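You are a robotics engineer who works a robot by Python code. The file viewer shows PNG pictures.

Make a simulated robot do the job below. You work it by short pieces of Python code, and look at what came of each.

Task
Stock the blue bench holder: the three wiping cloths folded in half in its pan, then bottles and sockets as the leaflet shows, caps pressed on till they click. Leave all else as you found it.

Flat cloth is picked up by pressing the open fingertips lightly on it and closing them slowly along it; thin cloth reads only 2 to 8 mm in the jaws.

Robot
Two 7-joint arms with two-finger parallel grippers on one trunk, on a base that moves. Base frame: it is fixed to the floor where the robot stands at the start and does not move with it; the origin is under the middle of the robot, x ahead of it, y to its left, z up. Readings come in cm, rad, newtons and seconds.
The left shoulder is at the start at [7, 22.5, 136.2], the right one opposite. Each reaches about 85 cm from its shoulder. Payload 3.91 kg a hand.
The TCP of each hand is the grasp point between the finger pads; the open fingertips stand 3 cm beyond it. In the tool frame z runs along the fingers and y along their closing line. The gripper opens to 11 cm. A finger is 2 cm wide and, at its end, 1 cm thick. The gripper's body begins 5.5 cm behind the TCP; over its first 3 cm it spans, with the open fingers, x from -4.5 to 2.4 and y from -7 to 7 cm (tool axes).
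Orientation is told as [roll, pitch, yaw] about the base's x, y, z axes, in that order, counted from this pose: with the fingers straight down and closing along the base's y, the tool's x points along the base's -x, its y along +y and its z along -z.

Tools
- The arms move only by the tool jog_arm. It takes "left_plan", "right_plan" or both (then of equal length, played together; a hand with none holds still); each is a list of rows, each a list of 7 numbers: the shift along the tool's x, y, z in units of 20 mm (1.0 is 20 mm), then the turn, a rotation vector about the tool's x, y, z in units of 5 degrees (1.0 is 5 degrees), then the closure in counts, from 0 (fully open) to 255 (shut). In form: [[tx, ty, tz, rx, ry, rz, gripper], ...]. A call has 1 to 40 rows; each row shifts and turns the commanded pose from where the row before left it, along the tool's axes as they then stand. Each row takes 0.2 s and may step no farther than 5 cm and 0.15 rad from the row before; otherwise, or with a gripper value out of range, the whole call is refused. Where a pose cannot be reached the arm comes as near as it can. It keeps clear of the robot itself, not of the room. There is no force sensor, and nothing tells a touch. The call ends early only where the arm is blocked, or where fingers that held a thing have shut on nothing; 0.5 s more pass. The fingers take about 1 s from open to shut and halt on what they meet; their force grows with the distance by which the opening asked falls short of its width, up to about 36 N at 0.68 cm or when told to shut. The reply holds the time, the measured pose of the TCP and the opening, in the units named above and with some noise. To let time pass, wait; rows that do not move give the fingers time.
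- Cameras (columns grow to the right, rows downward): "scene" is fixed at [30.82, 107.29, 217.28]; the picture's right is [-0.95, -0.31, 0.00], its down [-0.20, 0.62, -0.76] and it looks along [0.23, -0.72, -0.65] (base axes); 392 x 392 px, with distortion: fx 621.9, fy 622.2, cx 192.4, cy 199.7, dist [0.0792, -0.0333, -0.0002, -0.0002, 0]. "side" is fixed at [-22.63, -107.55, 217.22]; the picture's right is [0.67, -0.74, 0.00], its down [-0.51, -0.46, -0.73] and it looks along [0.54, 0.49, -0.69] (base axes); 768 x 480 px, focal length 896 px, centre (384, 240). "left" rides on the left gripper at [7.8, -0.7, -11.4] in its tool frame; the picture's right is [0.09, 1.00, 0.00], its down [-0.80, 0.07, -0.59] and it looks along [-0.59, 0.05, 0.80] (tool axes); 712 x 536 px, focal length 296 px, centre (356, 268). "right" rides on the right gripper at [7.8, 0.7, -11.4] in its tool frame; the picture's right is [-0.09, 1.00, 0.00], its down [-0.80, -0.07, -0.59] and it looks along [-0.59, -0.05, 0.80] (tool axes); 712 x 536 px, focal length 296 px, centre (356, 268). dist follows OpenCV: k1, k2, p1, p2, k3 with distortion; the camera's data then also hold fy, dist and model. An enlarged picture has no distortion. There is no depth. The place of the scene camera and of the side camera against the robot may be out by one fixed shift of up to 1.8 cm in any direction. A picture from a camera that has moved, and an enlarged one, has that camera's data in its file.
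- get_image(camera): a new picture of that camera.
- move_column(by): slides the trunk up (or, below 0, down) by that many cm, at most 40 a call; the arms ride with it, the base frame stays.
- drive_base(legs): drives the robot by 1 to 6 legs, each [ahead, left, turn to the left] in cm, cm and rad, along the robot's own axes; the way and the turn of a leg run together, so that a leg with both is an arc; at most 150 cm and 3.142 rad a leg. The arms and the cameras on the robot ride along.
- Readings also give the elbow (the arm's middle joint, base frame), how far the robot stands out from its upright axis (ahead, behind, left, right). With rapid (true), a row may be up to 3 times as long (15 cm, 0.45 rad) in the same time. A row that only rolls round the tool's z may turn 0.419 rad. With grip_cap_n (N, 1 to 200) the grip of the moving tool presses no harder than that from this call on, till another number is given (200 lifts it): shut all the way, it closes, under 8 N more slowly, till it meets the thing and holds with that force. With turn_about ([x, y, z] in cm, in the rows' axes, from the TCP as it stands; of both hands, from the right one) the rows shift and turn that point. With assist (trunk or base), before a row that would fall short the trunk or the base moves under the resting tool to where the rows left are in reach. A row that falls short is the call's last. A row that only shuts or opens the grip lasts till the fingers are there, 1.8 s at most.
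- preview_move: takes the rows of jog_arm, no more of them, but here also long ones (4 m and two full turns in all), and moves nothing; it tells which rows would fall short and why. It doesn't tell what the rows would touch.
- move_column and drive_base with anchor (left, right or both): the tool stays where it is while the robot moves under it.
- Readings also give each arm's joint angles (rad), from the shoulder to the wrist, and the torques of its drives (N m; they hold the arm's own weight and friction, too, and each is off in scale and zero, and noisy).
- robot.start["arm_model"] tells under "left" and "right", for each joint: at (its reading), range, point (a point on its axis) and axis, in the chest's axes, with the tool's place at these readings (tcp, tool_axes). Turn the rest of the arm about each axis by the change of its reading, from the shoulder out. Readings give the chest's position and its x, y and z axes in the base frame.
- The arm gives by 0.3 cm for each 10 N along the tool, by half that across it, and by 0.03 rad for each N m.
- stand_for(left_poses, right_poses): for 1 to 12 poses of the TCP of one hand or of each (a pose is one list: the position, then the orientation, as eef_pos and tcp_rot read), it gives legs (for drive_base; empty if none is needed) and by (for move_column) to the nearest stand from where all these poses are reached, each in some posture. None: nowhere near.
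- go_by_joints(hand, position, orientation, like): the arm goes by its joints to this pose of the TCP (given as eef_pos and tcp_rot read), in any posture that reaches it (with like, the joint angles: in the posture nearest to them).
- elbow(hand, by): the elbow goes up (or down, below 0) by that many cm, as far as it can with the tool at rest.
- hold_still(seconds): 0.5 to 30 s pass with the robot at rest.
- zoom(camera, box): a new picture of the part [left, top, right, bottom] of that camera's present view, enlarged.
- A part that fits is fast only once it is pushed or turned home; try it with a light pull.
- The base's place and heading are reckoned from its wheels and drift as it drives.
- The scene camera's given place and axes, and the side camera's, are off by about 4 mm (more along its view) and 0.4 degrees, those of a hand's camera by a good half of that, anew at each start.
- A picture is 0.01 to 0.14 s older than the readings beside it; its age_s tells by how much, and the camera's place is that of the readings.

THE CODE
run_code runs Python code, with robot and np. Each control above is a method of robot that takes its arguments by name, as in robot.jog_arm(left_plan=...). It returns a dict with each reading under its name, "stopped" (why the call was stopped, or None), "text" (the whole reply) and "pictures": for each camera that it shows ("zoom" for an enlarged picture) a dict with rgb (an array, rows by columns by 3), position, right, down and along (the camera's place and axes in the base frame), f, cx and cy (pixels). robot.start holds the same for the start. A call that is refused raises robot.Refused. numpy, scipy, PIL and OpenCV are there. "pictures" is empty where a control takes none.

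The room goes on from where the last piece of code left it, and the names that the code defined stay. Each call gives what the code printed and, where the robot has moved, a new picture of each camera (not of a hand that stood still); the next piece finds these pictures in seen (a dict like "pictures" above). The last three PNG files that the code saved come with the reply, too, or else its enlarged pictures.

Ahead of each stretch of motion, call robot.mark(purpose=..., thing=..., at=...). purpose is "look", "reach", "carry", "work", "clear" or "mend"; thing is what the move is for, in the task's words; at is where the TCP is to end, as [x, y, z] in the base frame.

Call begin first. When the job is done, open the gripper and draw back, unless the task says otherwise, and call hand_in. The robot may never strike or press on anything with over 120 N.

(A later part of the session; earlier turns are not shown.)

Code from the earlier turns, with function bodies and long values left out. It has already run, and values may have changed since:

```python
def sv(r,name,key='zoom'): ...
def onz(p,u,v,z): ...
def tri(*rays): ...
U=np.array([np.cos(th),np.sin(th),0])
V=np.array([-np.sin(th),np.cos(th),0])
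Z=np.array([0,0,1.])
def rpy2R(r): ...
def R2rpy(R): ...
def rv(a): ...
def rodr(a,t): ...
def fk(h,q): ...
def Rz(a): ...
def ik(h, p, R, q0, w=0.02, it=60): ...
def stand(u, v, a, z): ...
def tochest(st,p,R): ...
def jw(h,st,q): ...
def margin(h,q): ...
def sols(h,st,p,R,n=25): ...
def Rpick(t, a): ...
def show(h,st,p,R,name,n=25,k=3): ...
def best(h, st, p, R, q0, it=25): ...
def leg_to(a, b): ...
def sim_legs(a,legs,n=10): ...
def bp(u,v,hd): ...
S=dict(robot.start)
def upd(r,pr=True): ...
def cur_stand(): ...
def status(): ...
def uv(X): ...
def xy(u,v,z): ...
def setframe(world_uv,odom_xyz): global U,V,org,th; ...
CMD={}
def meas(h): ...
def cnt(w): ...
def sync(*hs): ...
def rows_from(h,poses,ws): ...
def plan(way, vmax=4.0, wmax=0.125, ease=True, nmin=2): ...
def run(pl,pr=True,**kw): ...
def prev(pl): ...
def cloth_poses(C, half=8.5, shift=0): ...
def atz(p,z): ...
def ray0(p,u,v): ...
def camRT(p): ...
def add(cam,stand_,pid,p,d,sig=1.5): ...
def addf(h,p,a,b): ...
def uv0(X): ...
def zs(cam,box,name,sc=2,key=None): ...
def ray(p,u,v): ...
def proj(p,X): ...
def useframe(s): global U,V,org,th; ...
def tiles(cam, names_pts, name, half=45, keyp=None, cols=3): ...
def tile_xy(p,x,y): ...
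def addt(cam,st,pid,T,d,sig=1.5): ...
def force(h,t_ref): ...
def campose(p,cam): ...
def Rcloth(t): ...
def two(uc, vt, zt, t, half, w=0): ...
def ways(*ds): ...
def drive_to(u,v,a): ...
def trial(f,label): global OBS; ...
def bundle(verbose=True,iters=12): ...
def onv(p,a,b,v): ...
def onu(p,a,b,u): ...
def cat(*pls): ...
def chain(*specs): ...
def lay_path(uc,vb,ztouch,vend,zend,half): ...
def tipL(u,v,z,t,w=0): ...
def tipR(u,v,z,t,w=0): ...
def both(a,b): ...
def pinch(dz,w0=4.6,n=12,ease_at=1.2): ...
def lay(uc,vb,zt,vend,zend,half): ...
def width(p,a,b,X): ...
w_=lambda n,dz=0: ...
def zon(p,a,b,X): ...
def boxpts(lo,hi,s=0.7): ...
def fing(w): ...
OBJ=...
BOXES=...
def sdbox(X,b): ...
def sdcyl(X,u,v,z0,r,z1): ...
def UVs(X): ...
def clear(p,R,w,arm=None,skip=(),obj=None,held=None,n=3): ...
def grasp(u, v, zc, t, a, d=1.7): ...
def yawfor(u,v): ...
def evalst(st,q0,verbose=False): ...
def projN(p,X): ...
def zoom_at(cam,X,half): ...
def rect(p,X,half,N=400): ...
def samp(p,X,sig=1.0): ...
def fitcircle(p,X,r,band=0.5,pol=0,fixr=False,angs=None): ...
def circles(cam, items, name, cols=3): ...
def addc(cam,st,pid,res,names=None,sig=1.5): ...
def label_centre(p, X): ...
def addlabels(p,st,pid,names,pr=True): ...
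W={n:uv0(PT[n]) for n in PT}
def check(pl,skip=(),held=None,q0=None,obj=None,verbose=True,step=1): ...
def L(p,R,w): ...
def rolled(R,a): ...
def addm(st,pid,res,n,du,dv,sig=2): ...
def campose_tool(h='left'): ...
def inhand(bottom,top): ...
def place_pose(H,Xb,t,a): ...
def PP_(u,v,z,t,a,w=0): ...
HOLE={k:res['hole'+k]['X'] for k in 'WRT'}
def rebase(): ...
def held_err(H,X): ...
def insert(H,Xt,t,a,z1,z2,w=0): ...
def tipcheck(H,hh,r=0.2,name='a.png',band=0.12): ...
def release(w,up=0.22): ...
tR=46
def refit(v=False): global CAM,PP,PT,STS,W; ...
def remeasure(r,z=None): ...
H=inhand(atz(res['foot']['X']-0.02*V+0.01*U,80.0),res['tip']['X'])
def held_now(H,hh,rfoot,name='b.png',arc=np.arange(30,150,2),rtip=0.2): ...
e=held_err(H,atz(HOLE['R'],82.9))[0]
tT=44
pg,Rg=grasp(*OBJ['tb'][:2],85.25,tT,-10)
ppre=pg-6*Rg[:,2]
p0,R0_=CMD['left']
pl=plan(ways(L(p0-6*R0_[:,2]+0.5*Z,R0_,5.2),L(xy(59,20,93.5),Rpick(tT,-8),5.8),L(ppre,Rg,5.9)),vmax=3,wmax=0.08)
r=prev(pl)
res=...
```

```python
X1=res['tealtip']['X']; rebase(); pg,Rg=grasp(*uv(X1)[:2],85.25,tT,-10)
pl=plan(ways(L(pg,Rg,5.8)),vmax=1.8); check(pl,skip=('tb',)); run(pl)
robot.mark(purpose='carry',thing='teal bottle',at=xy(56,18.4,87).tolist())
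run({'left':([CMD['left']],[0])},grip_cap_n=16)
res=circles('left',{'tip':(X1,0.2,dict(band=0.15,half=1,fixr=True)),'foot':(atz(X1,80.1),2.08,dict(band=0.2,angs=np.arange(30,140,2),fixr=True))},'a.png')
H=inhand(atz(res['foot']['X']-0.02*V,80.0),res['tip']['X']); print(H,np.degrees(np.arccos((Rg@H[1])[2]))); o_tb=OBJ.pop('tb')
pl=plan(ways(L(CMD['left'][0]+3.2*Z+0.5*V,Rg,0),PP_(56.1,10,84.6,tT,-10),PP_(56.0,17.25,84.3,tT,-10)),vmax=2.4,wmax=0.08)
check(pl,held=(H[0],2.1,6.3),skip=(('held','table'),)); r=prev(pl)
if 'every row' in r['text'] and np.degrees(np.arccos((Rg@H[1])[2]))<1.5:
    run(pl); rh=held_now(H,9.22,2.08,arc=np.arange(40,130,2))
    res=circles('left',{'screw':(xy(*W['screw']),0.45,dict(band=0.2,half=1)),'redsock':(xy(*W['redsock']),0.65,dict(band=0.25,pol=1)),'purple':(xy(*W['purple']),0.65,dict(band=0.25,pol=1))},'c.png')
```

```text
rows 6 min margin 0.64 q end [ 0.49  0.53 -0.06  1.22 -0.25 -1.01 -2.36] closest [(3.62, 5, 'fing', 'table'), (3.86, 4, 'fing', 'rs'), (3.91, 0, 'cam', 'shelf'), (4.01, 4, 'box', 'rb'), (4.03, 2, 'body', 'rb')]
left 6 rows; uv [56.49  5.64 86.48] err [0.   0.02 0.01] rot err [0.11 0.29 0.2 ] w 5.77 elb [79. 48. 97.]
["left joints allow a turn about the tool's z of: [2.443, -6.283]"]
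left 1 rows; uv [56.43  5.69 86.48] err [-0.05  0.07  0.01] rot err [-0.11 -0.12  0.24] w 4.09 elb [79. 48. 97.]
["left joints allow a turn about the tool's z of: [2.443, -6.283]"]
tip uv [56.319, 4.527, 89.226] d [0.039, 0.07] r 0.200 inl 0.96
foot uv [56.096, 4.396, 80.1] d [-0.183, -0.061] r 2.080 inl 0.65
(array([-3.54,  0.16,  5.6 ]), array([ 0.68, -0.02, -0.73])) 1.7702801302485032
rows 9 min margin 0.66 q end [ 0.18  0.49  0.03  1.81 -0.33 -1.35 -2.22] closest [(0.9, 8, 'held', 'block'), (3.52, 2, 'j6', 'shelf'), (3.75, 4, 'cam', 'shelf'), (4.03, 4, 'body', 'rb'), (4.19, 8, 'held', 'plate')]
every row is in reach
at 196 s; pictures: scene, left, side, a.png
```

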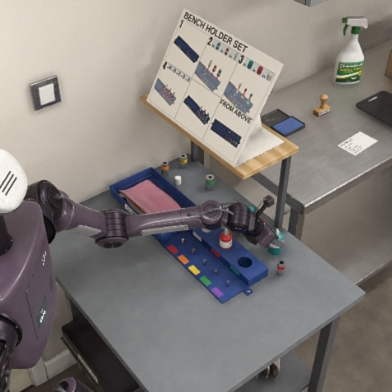

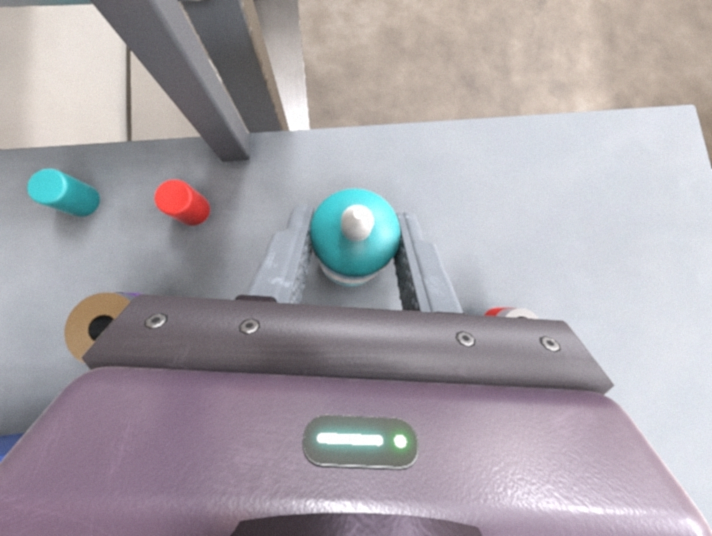

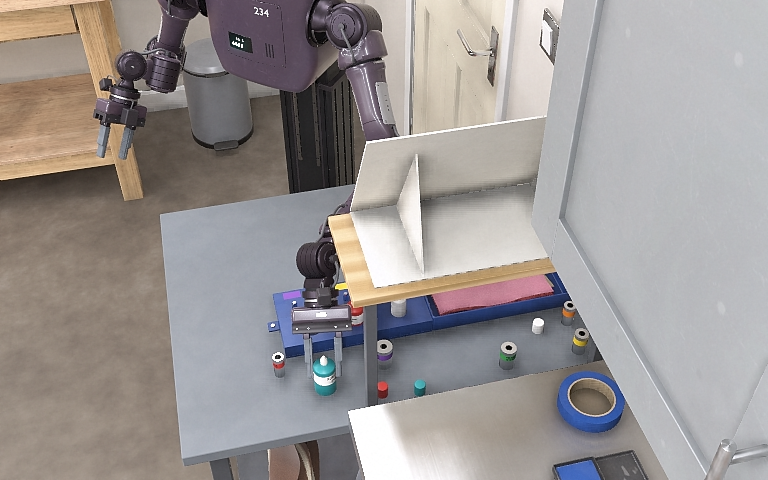

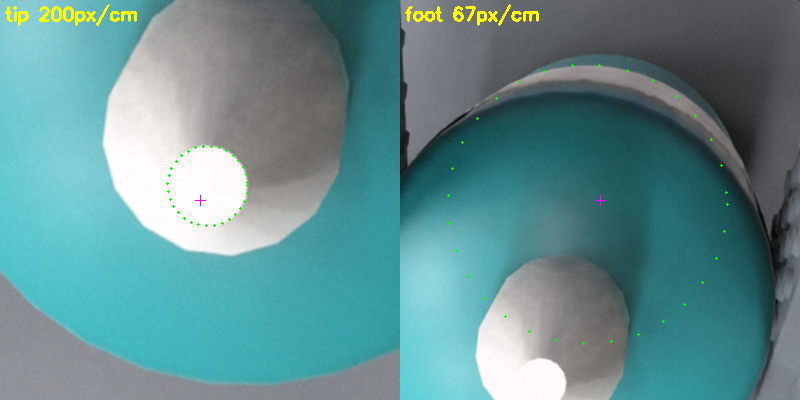

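```python
res=circles('left',{'tip':(X1,0.2,dict(band=0.15,half=1,fixr=True)),'foot':(atz(X1+0.08*V+0.04*U,80.1),2.08,dict(band=0.11,pol=1,angs=np.arange(45,110,1),fixr=True))},'a.png')
H=inhand(atz(res['foot']['X']-0.02*V,80.0),res['tip']['X']); tl=np.degrees(np.arccos((Rg@H[1])[2])); print(H,tl)
pl=plan(ways(L(CMD['left'][0]+3.2*Z+0.5*V,Rg,0),PP_(56.1,10,84.6,tT,-10),PP_(56.0,17.25,84.3,tT,-10)),vmax=2.4,wmax=0.08)
r=prev(pl)
if 'every row' in r['text'] and tl<1.0:
    run(pl); p,R=campose_tool(); b=p+R@H[0]
    rh=circles('left',{'tip':(b+9.22*(R@H[1]),0.2,dict(band=0.12,half=1,fixr=True)),'foot':(b+0.1*Z,2.08,dict(band=0.11,angs=np.arange(45,110,1),fixr=True)),'screw':(xy(*W['screw']),0.45,dict(band=0.2,half=1)),'redsock':(xy(*W['redsock']),0.65,dict(band=0.25,pol=1)),'purple':(xy(*W['purple']),0.65,dict(band=0.25,pol=1))},'c.png')
```

```text
tip uv [56.316, 4.528, 89.226] d [0.036, 0.071] r 0.200 inl 0.99
foot uv [56.313, 4.633, 80.1] d [-0.007, 0.096] r 2.080 inl 1.00
(array([-3.73, -0.01,  5.41]), array([ 0.7 , -0.  , -0.71])) 0.6324559709253856
every row is in reach
left 9 rows; uv [56.11 18.4  90.78] err [-0.05  0.03  0.01] rot err [ 0.12 -0.11  0.13] w 4.09 elb [84. 54. 94.]
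["left joints allow a turn about the tool's z of: [2.094, -3.316]"]
tip uv [55.979, 17.264, 93.534] d [0.001, -0.002] r 0.200 inl 1.00
foot uv [55.981, 17.224, 84.414] d [-0.01, -0.057] r 2.080 inl 1.00
screw uv [48.761, 22.154, 80.711] d [-0.023, 0.012] r 0.324 inl 0.78
redsock uv [48.309, 9.981, 85.045] d [0.039, -0.011] r 0.653 inl 1.00
purple uv [68.494, 7.677, 85.045] d [0.033, -0.0] r 0.656 inl 1.00
at 199 s; pictures: scene, left, side, a.png, c.png
```

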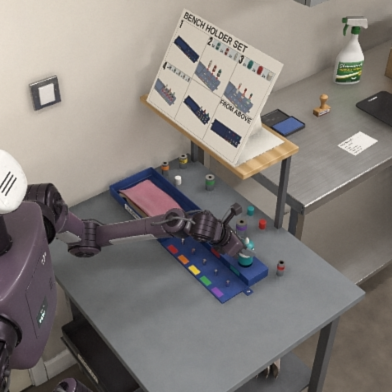

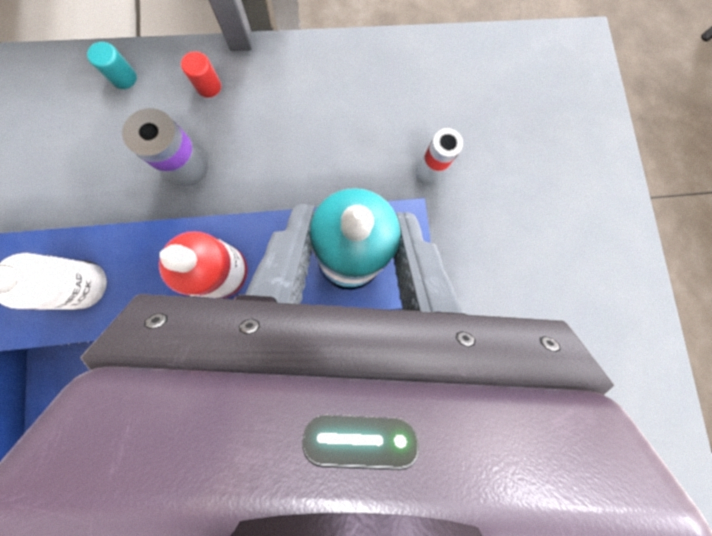

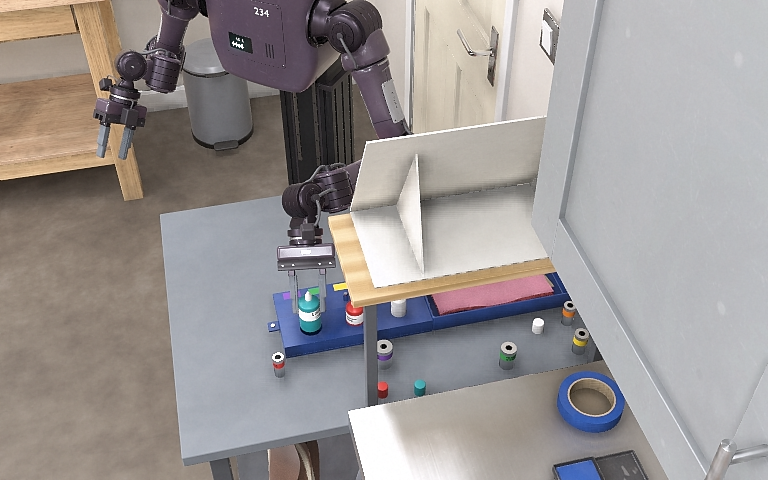

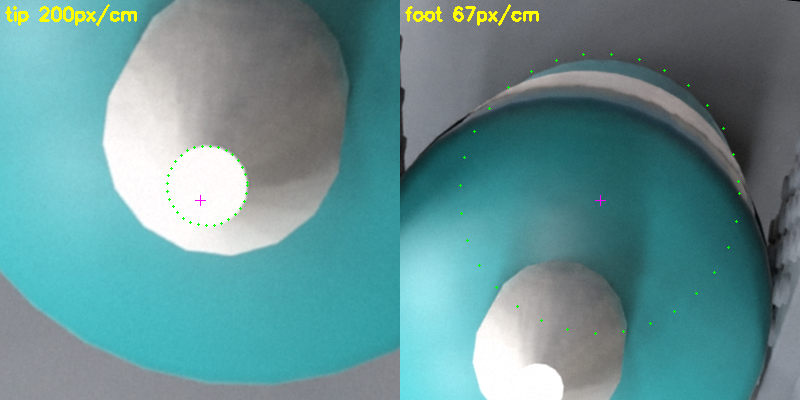

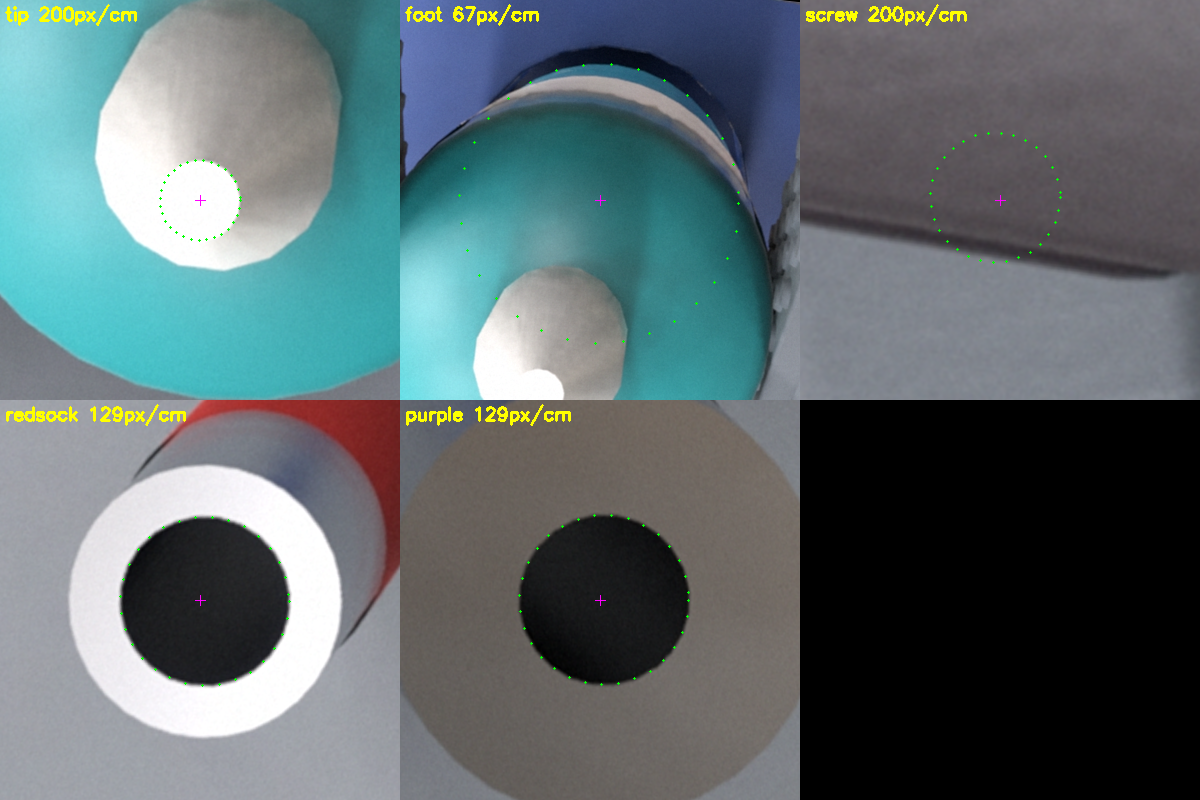

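```python
H=inhand(rh['foot']['X']-0.1*Z-0.02*V,rh['tip']['X'])
rr=circles('left',{'holeT':(xy(55.976,17.285,83.4),2.215,dict(band=0.1,pol=1,angs=np.arange(10,125,1),fixr=True))},'b.png')
Xh=(rr['holeT']['X']+xy(55.976,17.285,83.4))/2; HOLE['T']=Xh; u,v=uv(Xh)[:2]; rebase()
run(plan(ways(PP_(u,v,83.9,tT,-10),PP_(u,v,82.9,tT,-10)),vmax=0.45,ease=False),pr=False); e=held_err(H,atz(Xh,82.9)); print(e)
if e[0][2]<0.12:
    u,v=uv(Xh)[:2]-e[0][:2]; t0L=np.array(S['left_joint torques'])
    run(plan(ways(PP_(u,v,81.2,tT,-10),PP_(u,v,80.4,tT,-10)),vmax=0.9)); print(held_err(H,atz(Xh,80.6)),force('left',t0L))
    p,R=campose_tool(); rr=circles('left',{'tip':(p+R@(H[0]+9.22*H[1]),0.2,dict(band=0.12,half=1,fixr=True))},'a.png')
    pd_=zs('side',[280,270,440,370],'c.png',sc=1)
```

```text
holeT uv [55.97, 17.296, 83.4] d [-0.006, 0.011] r 2.215 inl 0.99
["left joints allow a turn about the tool's z of: [2.094, -2.967]"]
(array([-0.03,  0.  , -0.01]), array([0.  , 0.27]))
left 5 rows; uv [56.18 18.46 87.08] err [0.02 0.02 0.2 ] rot err [-0.15  0.12 -0.27] w 4.09 elb [86. 55. 94.]
["left joints allow a turn about the tool's z of: [2.094, -2.793]"]
(array([ 0.08, -0.01,  0.02]), array([0.02, 0.25])) [1.46 0.52 5.54]
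tip uv [56.056, 17.316, 89.837] d [0.004, -0.0] r 0.200 inl 1.00
at 201 s; pictures: scene, left, side, b.png, a.png, c.png
```

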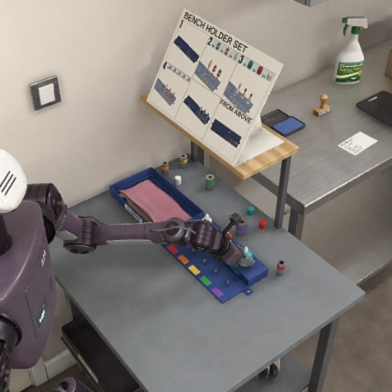

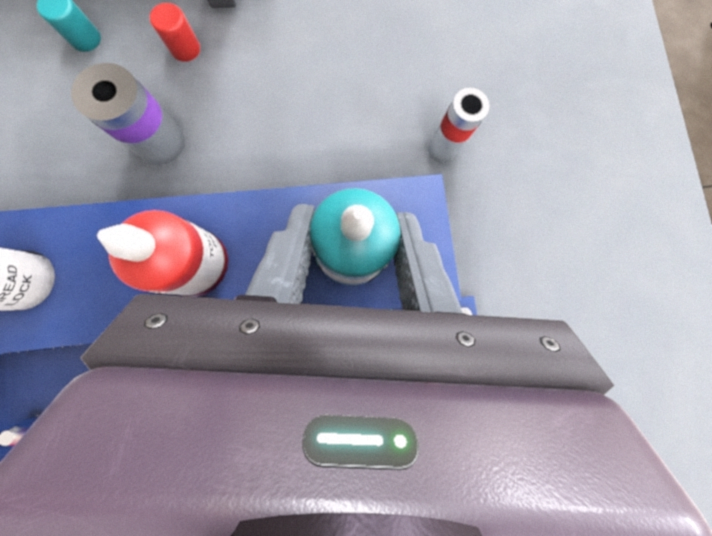

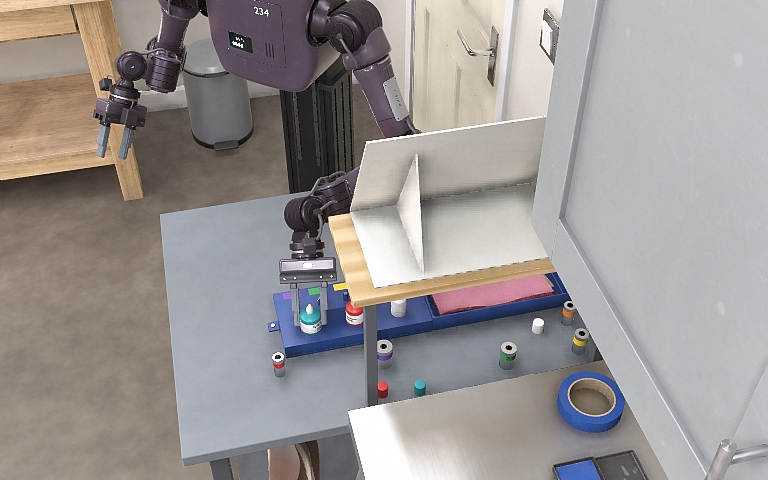

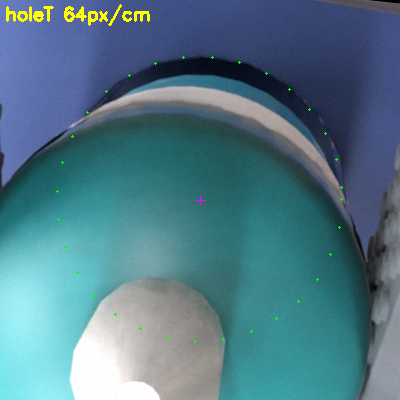

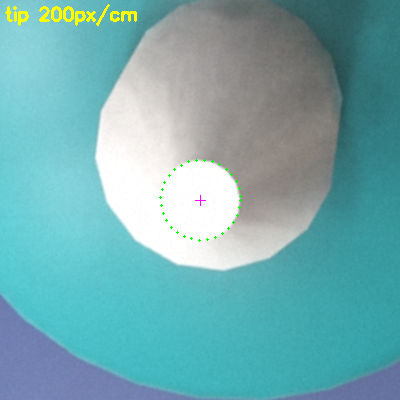

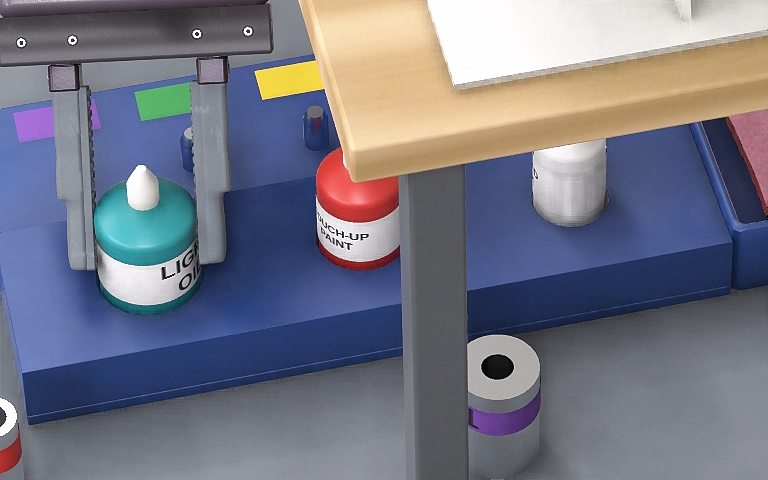

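```python
robot.mark(purpose='clear',thing='teal bottle',at=(CMD['left'][0]-5*CMD['left'][1][:,2]).tolist())
release(5.6,0.15); rebase()
OBJ['tb']=[*uv(HOLE['T'])[:2],80.6,2.1,87.9,89.85]; OBJ['tc'][:2]=[73.43,-0.83]; OBJ['rc'][:2]=[66.43,0.40]; OBJ['wc'][:2]=W['wcap'][:2]; OBJ['ps'][:2]=W['purple'][:2]
tC=35; pg,Rg=grasp(*OBJ['tc'][:2],81.72,tC,0,d=2.0); ppre=pg-4.5*Rg[:,2]+0.5*Z
p0,R0_=CMD['left']
pl=plan(ways(L(p0+6.2*Z+0.5*V,Rpick(42,-9),5.4),L(xy(63,12,93.2),Rpick(42,-5),4.2),L(xy(71,5.5,90),Rpick(38,-1),3.6),L(ppre,Rg,3.6)),vmax=2.8,wmax=0.08); check(pl); r=prev(pl)
```

```text
["left joints allow a turn about the tool's z of: [2.094, -2.793]"]
rows 14 min margin 0.50 q end [ 0.45  0.56  0.4   1.17 -0.44 -1.17 -2.5 ] closest [(0.68, 0, 'fing', 'tb'), (0.75, 5, 'cam', 'shelf'), (1.36, 9, 'j6', 'shelf'), (2.33, 0, 'fing', 'block'), (2.36, 6, 'cam', 'leaflet')]
every row is in reach
at 202 s; pictures: scene, left, side
```

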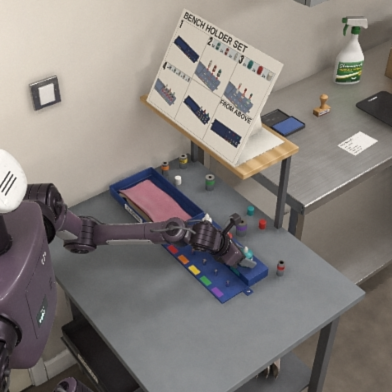

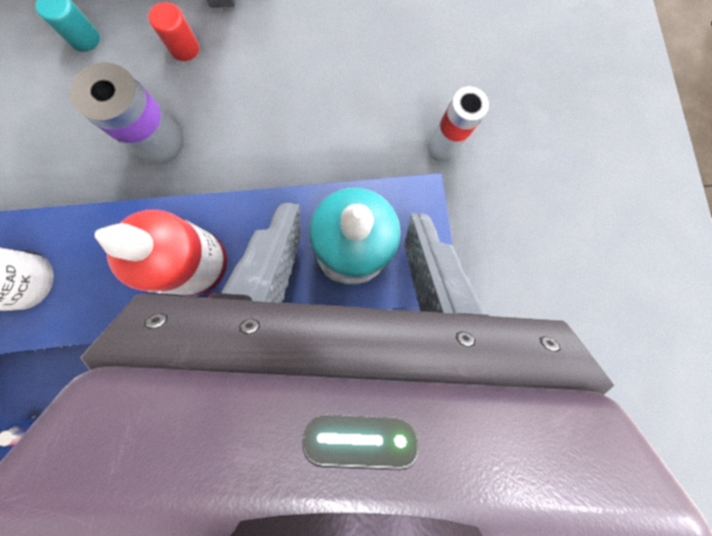

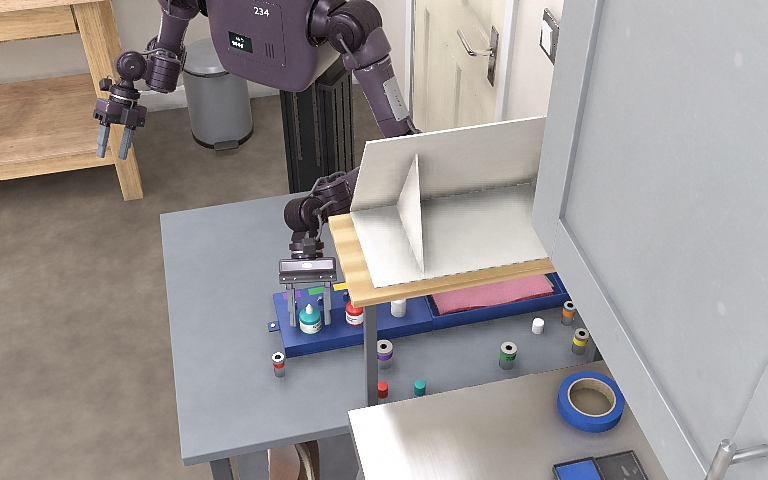

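```python
pl=plan(ways(L(p0+2.8*Z-0.5*V,R0_,5.6),L(xy(56.3,12.5,90.5),Rpick(42,-9),5.4),L(xy(63,7.5,90.3),Rpick(40,-5),4.2),L(xy(70.5,4.2,89.2),Rpick(37,-1),3.6),L(ppre,Rg,3.6)),vmax=2.8,wmax=0.08); m=check(pl); r=prev(pl)
if 'every row' in r['text'] and m>0.5:
    robot.mark(purpose='reach',thing='teal cap',at=pg.tolist()); run(pl); status()
    res=circles('left',{'tcap':(xy(73.43,-0.83,82.4),1.09,dict(band=0.25,fixr=True,angs=np.arange(170,370,3))),'rcap':(xy(66.43,0.40,82.4),1.09,dict(band=0.25,fixr=True,angs=np.arange(100,290,3)))},'a.png')
```

```text
rows 13 min margin 0.55 q end [ 0.45  0.58  0.39  1.16 -0.48 -1.16 -2.45] closest [(0.77, 1, 'fing', 'tb'), (1.77, 8, 'j6', 'shelf'), (2.18, 0, 'fing', 'block'), (2.36, 7, 'fing', 'ps'), (2.69, 0, 'fing', 'rb')]
every row is in reach
left 13 rows; uv [73.44  2.92 87.55] err [0.01 0.03 0.01] rot err [ 0.51  0.07 -0.18] w 3.7 elb [82. 48. 98.]
["left joints allow a turn about the tool's z of: [1.745, -6.283]"]
t 205.6 base uv [64.63 88.47] hd -131.1 chest z 119.36
left uv [73.44  2.92 87.55] rpy [0.007, 0.604, 1.005] w 3.7 elb [82. 48. 98.] q [ 0.44  0.57  0.41  1.16 -0.5  -1.16 -2.45]
right uv [20.83 75.98 91.91] rpy [-0.59, -0.143, -1.504] w 5.01 elb [ 36. 110.  93.] q [-0.23  0.5  -0.4   2.51  1.41 -1.58 -2.09]
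tcap uv [73.425, -0.819, 82.4] d [-0.005, 0.011] r 1.090 inl 1.00
rcap uv [66.4, 0.437, 82.4] d [-0.03, 0.037] r 1.090 inl 1.00
at 206 s; pictures: scene, left, side, a.png
```

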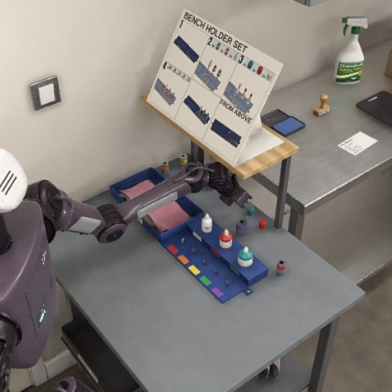

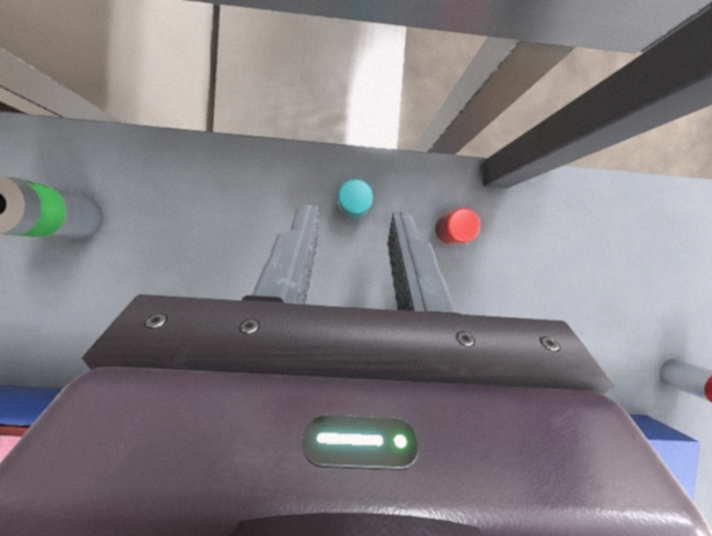

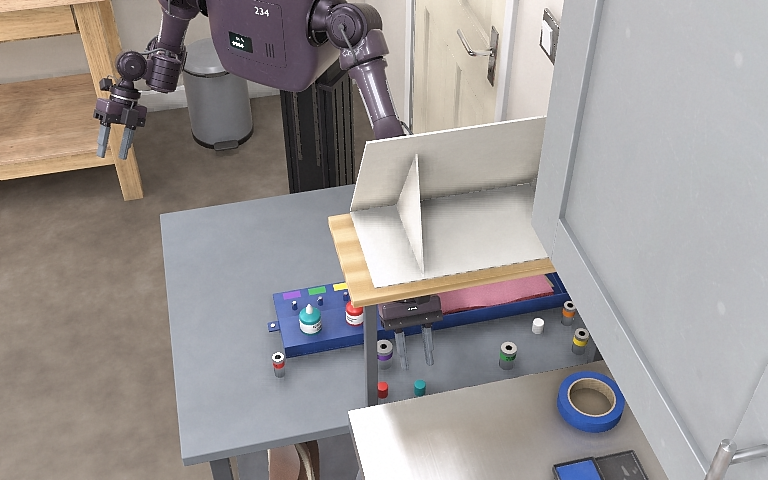

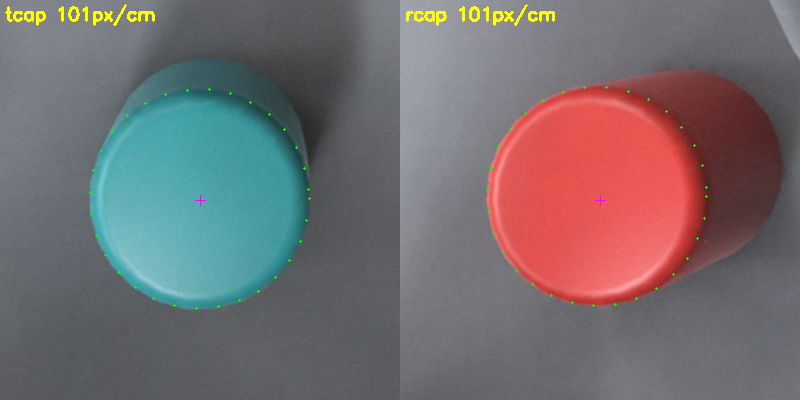

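```python
X1=res['tcap']['X']; OBJ['rc'][:2]=uv(res['rcap']['X'])[:2]; rebase(); pg,Rg=grasp(*uv(X1)[:2],81.72,tC,0,d=2.0)
pl=plan(ways(L(pg,Rg,3.5)),vmax=1.5); check(pl,skip=('tc',)); run(pl)
robot.mark(purpose='carry',thing='teal cap',at=xy(56,18.4,91.3).tolist())
run({'left':([CMD['left']],[0])},grip_cap_n=200)
res=circles('left',{'top':(X1,1.09,dict(band=0.2,fixr=True))},'a.png'); pd_=zs('side',[370,330,470,410],'b.png',sc=1)
```

```text
rows 6 min margin 0.51 q end [ 0.53  0.62  0.26  0.92 -0.38 -0.99 -2.5 ] closest [(0.33, 5, 'fing', 'table'), (1.57, 5, 'body', 'ps'), (2.16, 5, 'box', 'ps'), (2.53, 5, 'fing', 'rc'), (2.96, 3, 'fing', 'ps')]
left 6 rows; uv [73.4   0.28 83.33] err [-0.03 -0.05 -0.03] rot err [-0.35  0.    0.01] w 3.39 elb [ 81.  46. 100.]
["left joints allow a turn about the tool's z of: [2.443, -6.283]"]
left 1 rows; uv [73.38  0.27 83.32] err [-0.04 -0.06 -0.04] rot err [-0.25 -0.06  0.01] w 2.07 elb [ 81.  46. 100.]
["left joints allow a turn about the tool's z of: [2.443, -6.283]"]
top uv [73.463, -0.875, 82.4] d [0.038, -0.057] r 1.090 inl 0.93
at 208 s; pictures: scene, left, side, a.png, b.png
```

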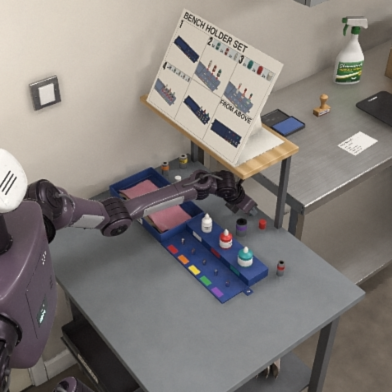

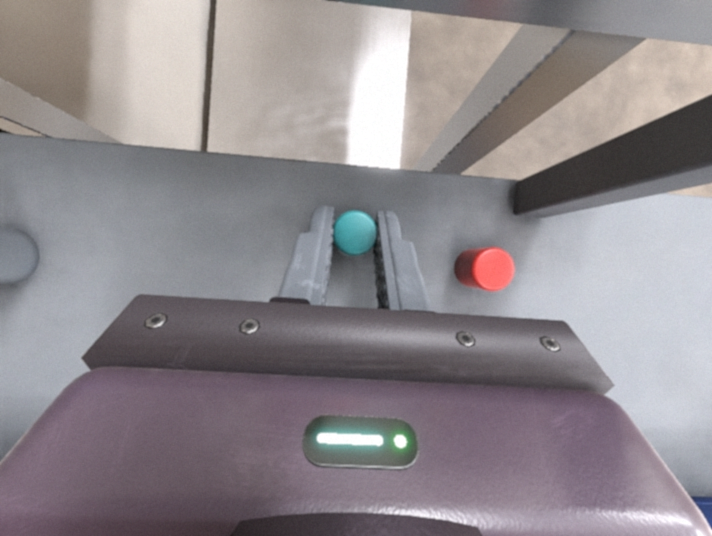

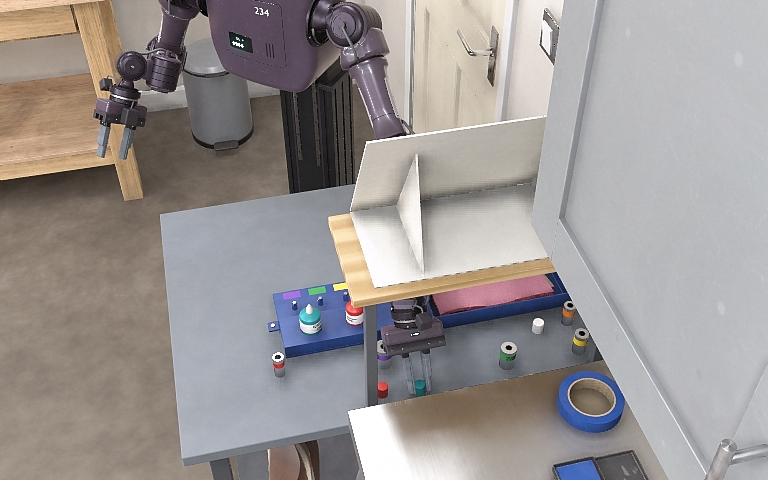

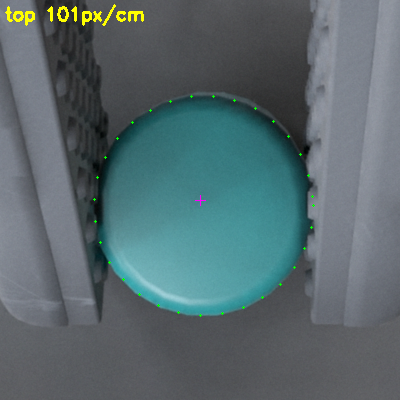

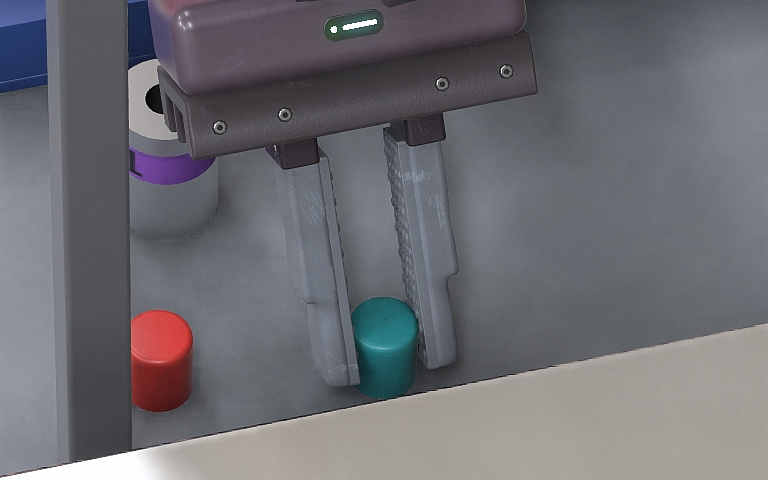

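```python
Xt=res['top']['X']; H=inhand(atz(Xt,80.0),Xt); o_tc=OBJ.pop('tc')
pl=plan(ways(PP_(73,0.3,83.8,tC,0),PP_(66,3.2,85.4,tC,-3),PP_(57.5,8.5,87.5,tC,-6),PP_(56.05,12.5,90.0,tC,-8),PP_(56.05,14.6,90.3,tC,-8)),vmax=2.6,wmax=0.08)
m=check(pl,held=(H[0],1.1,2.5),skip=('table',)); r=prev(pl)
def capview(Xn,name='a.png'):
    p,R=campose_tool(); t=p+R@(H[0]+2.4*H[1])
    return circles('left',{'noz':(Xn,0.2,dict(band=0.25,half=1,fixr=True)),'top':(t,1.09,dict(band=0.15,fixr=True))},name)
if 'every row' in r['text'] and m>0.9:
    run(pl); status(); res=capview(xy(56.03,17.3,89.83))
```

```text
rows 14 min margin 0.48 q end [ 0.38  0.33  0.19  1.67 -0.47 -1.52 -2.32] closest [(1.01, 13, 'held', 'tb'), (1.44, 7, 'j6', 'shelf'), (1.83, 13, 'fing', 'tb'), (1.87, 13, 'cam', 'shelf'), (2.38, 4, 'held', 'ps')]
every row is in reach
left 14 rows; uv [56.05 15.65 93.47] err [-0.11 -0.09 -0.13] rot err [-0.21 -0.14  0.27] w 2.07 elb [76. 52. 94.]
["left joints allow a turn about the tool's z of: [2.094, -6.283]"]
t 211.7 base uv [64.63 88.47] hd -131.1 chest z 119.29
left uv [56.05 15.65 93.47] rpy [-0.009, 0.616, 0.864] w 2.07 elb [76. 52. 94.] q [ 0.38  0.33  0.2   1.67 -0.53 -1.52 -2.27]
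right uv [20.78 76.02 91.9 ] rpy [-0.59, -0.143, -1.504] w 5.01 elb [ 35. 110.  93.] q [-0.23  0.51 -0.4   2.51  1.41 -1.58 -2.08]
noz uv [56.023, 17.278, 89.83] d [-0.007, -0.022] r 0.200 inl 0.96
top uv [55.969, 14.507, 92.56] d [-0.004, 0.003] r 1.090 inl 0.98
at 212 s; pictures: scene, left, side, a.png
```

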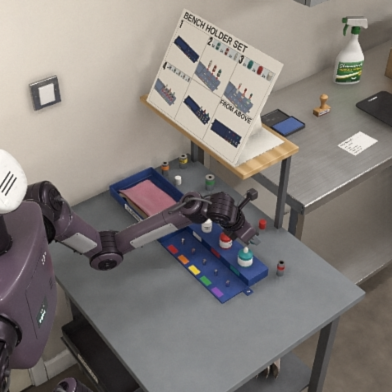

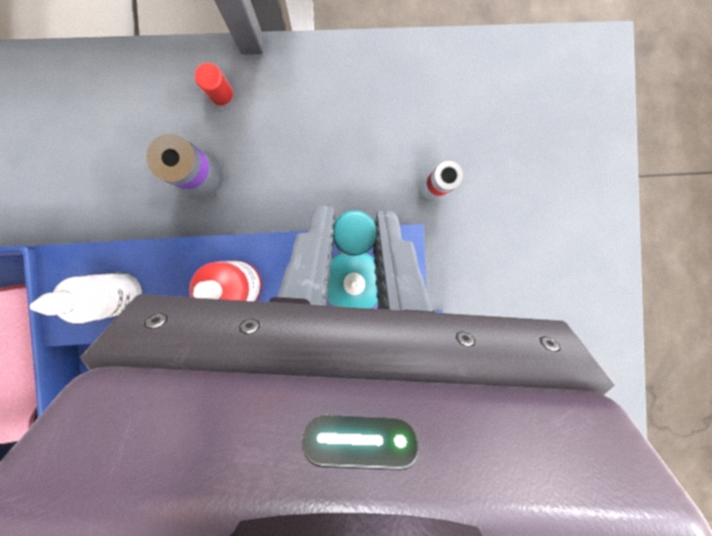

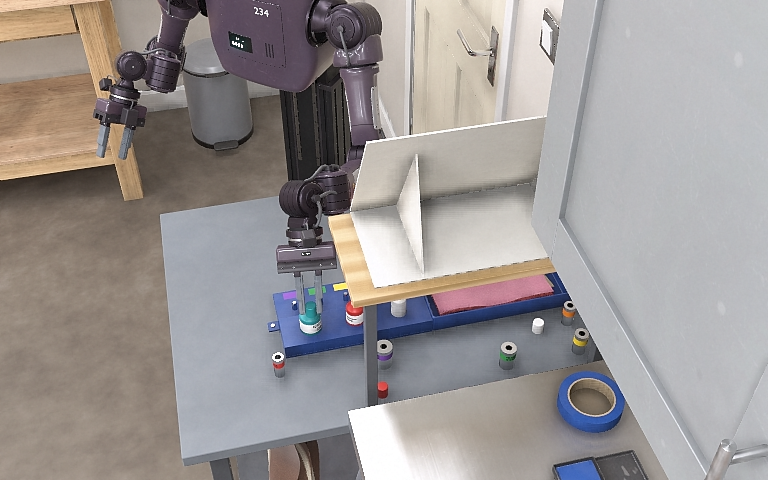

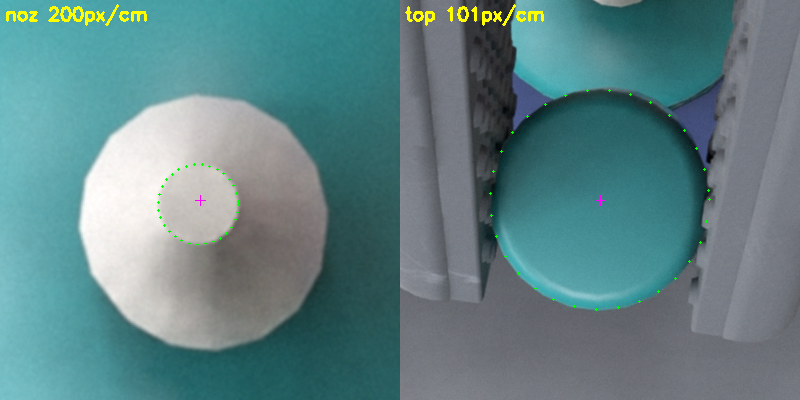

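```python
import inspect
status()
print(H, res.keys(), uv(res['noz']['X']))
print(OBJ); print(BOXES)
```

```text
t 211.7 base uv [64.63 88.47] hd -131.1 chest z 119.29
left uv [56.05 15.65 93.47] rpy [-0.009, 0.616, 0.864] w 2.07 elb [76. 52. 94.] q [ 0.38  0.33  0.2   1.67 -0.53 -1.52 -2.27]
right uv [20.78 76.02 91.9 ] rpy [-0.59, -0.143, -1.504] w 5.01 elb [ 35. 110.  93.] q [-0.23  0.51 -0.4   2.51  1.41 -1.58 -2.08]
(array([-0.96, -0.03,  3.36]), array([ 0.58, -0.  , -0.82])) dict_keys(['noz', 'top']) [56.02 17.28 89.83]
{'rc': [np.float64(66.40030266151916), np.float64(0.4367532683433015), 80, 1.1, 82.5], 'wc': [np.float64(100.82446649174453), np.float64(8.413729464685995), 80, 1.1, 82.5], 'rs': [np.float64(48.2424796513967), np.float64(9.989739399386966), 80, 1.0, 85], 'os': [np.float64(107.44935213254438), np.float64(9.070065215016545), 80, 1.2, 85], 'ys': [np.float64(106.83218271301054), np.float64(1.5532141919542541), 80, 1.37, 85], 'gs': [np.float64(91.74722990240727), np.float64(1.5576013138519906), 80, 1.53, 85], 'ps': [np.float64(68.46086766634798), np.float64(7.677459204607209), 80, 1.75, 85], 'wb': [np.float64(74.01152820228035), np.float64(17.098258405058303), 80.6, 1.5, 87.9, 89.85], 'rb': [np.float64(65.0233403468159), np.float64(17.20005802282677), 80.6, 1.8, 87.9, 89.85], 'tb': [np.float64(55.97321432529508), np.float64(17.290407113823747), 80.6, 2.1, 87.9, 89.85]}
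{'table': ((28, -5.5, 70), (112.6, 62.7, 80)), 'shelf': ((60.2, -5, 111.4), (110.4, 16.0, 113.4)), 'leaflet': ((64, 5, 113), (106, 16, 140)), 'wall': ((113.4, -50, 0), (130, 200, 250)), 'switch': ((111.8, 40, 117), (114, 52, 128)), 'handle': ((107.3, 79, 98.5), (114, 92, 102.5)), 'frame': ((112, 67, 0), (114, 77, 210)), 'post': ((62.2, -5, 80), (64.3, -2.8, 112)), 'post2': ((106.3, -5.2, 80), (108.5, -3.1, 112)), 'block': ((50, 13.35, 80), (80, 21.1, 83.4)), 'plate': ((50, 21.1, 80), (80, 30.9, 80.5)), 'pan': ((80, 13.35, 80), (109.6, 30.55, 83.9)), 'steel': ((58, -70, 82), (113, -6, 86))}
at 212 s; pictures: none, as the robot has not moved
```

```python
Xn=res['noz']['X'].copy(); un,vn,_=uv(Xn); XnT=Xn.copy()
rebase()
print(held_err(H,atz(Xn,90.16)))
robot.mark(purpose="carry",thing="teal cap onto teal bottle",at=place_pose(H,xy(un,vn,90.1),35,-8)[0].tolist())
pl=plan(ways(PP_(un,vn-1.0,90.25,35,-8),PP_(un,vn,90.1,35,-8)),vmax=1.2)
run(pl)
print(held_err(H,atz(Xn,90.1)))
zs('side',[280,270,440,370],'b.png',4)
zs('scene',[200,195,320,315],'c.png',4)
```

```text
(array([-0.04, -2.78,  0.  ]), array([-0.29,  0.15]))
left 5 rows; uv [56.13 18.46 93.46] err [-0.01  0.04  0.06] rot err [ 0.22 -0.08 -0.25] w 2.07 elb [76. 54. 93.]
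["left joints allow a turn about the tool's z of: [1.571, -6.283]"]
(array([0.01, 0.05, 0.06]), array([ 0.03, -0.16]))
at 213 s; pictures: scene, left, side, c.png
```

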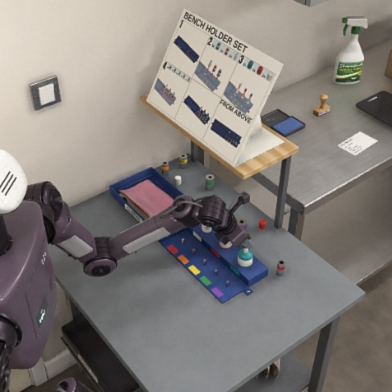

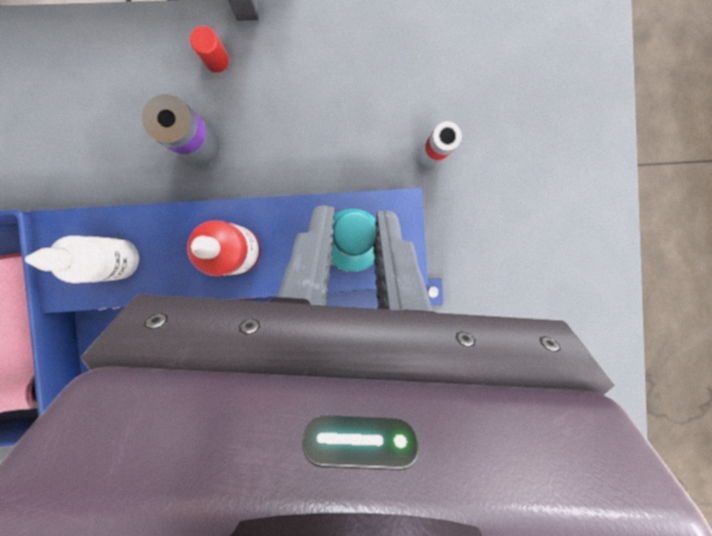

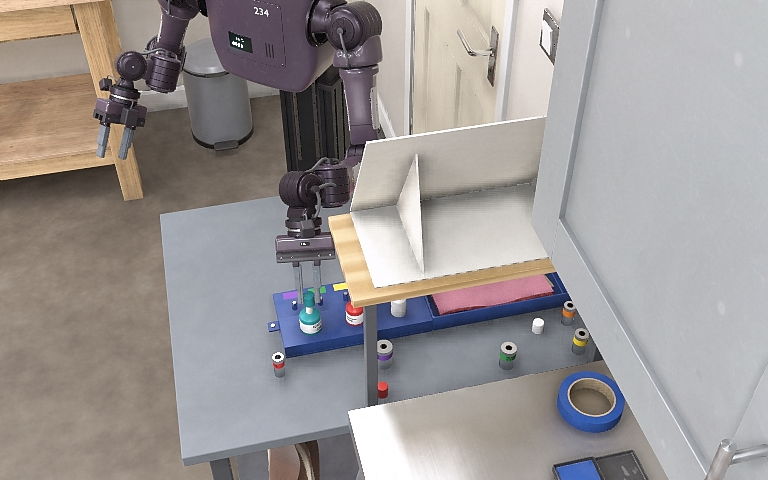

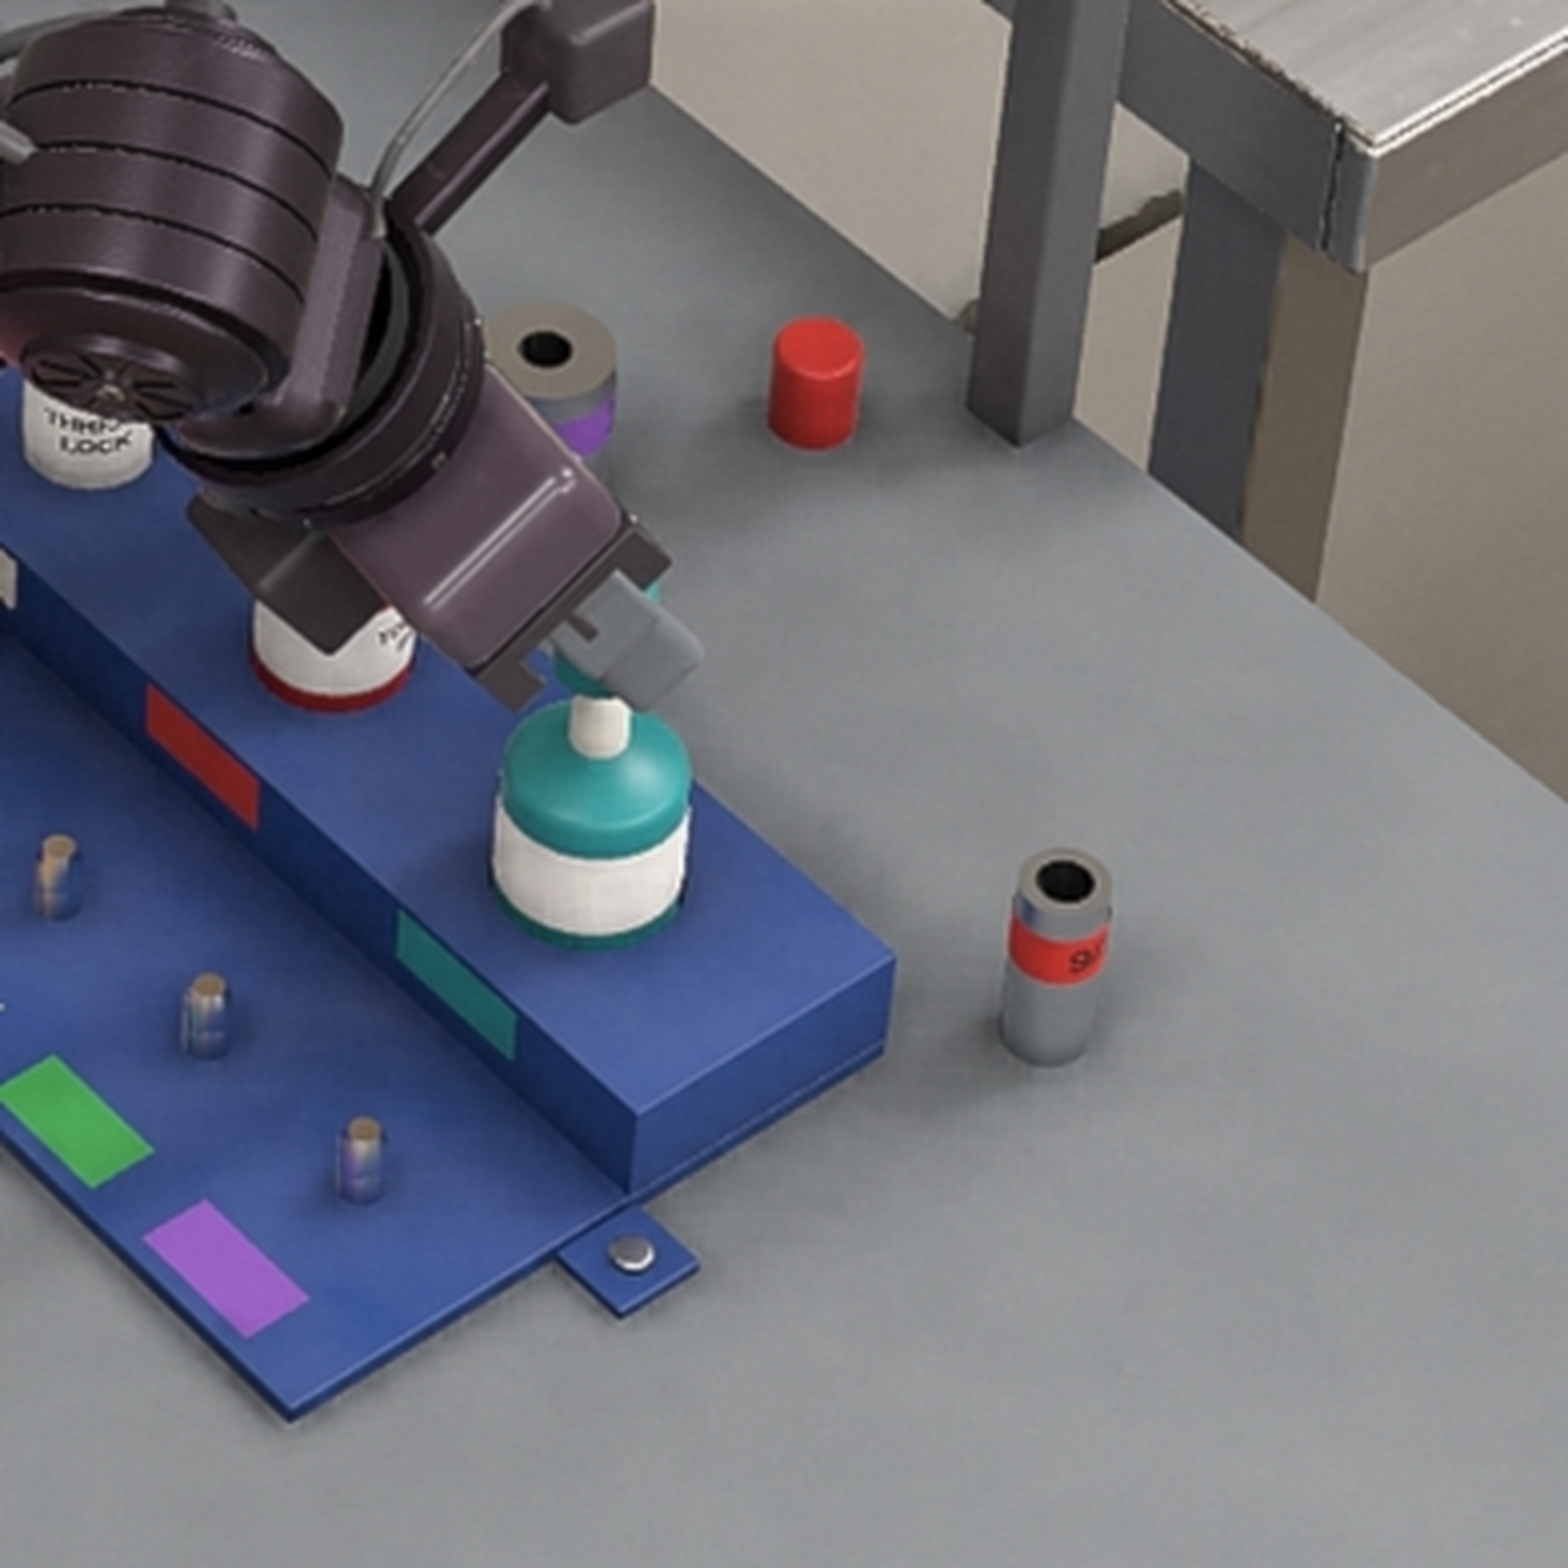

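View /tmp/b.png

```text
The path /tmp/b.png does not exist. Please provide a valid path.
```

```python
zs('side',[275,265,355,345],'b.png',6)
import os; print(os.getcwd())
```

```text
/workdir/runs/start0
at 213 s; pictures: none, as the robot has not moved
```

```python
p=zs('side',[275,265,355,345],'b.png',1); print(p['rgb'].shape)
```

```text
(480, 768, 3)
at 213 s; pictures: b.png
```

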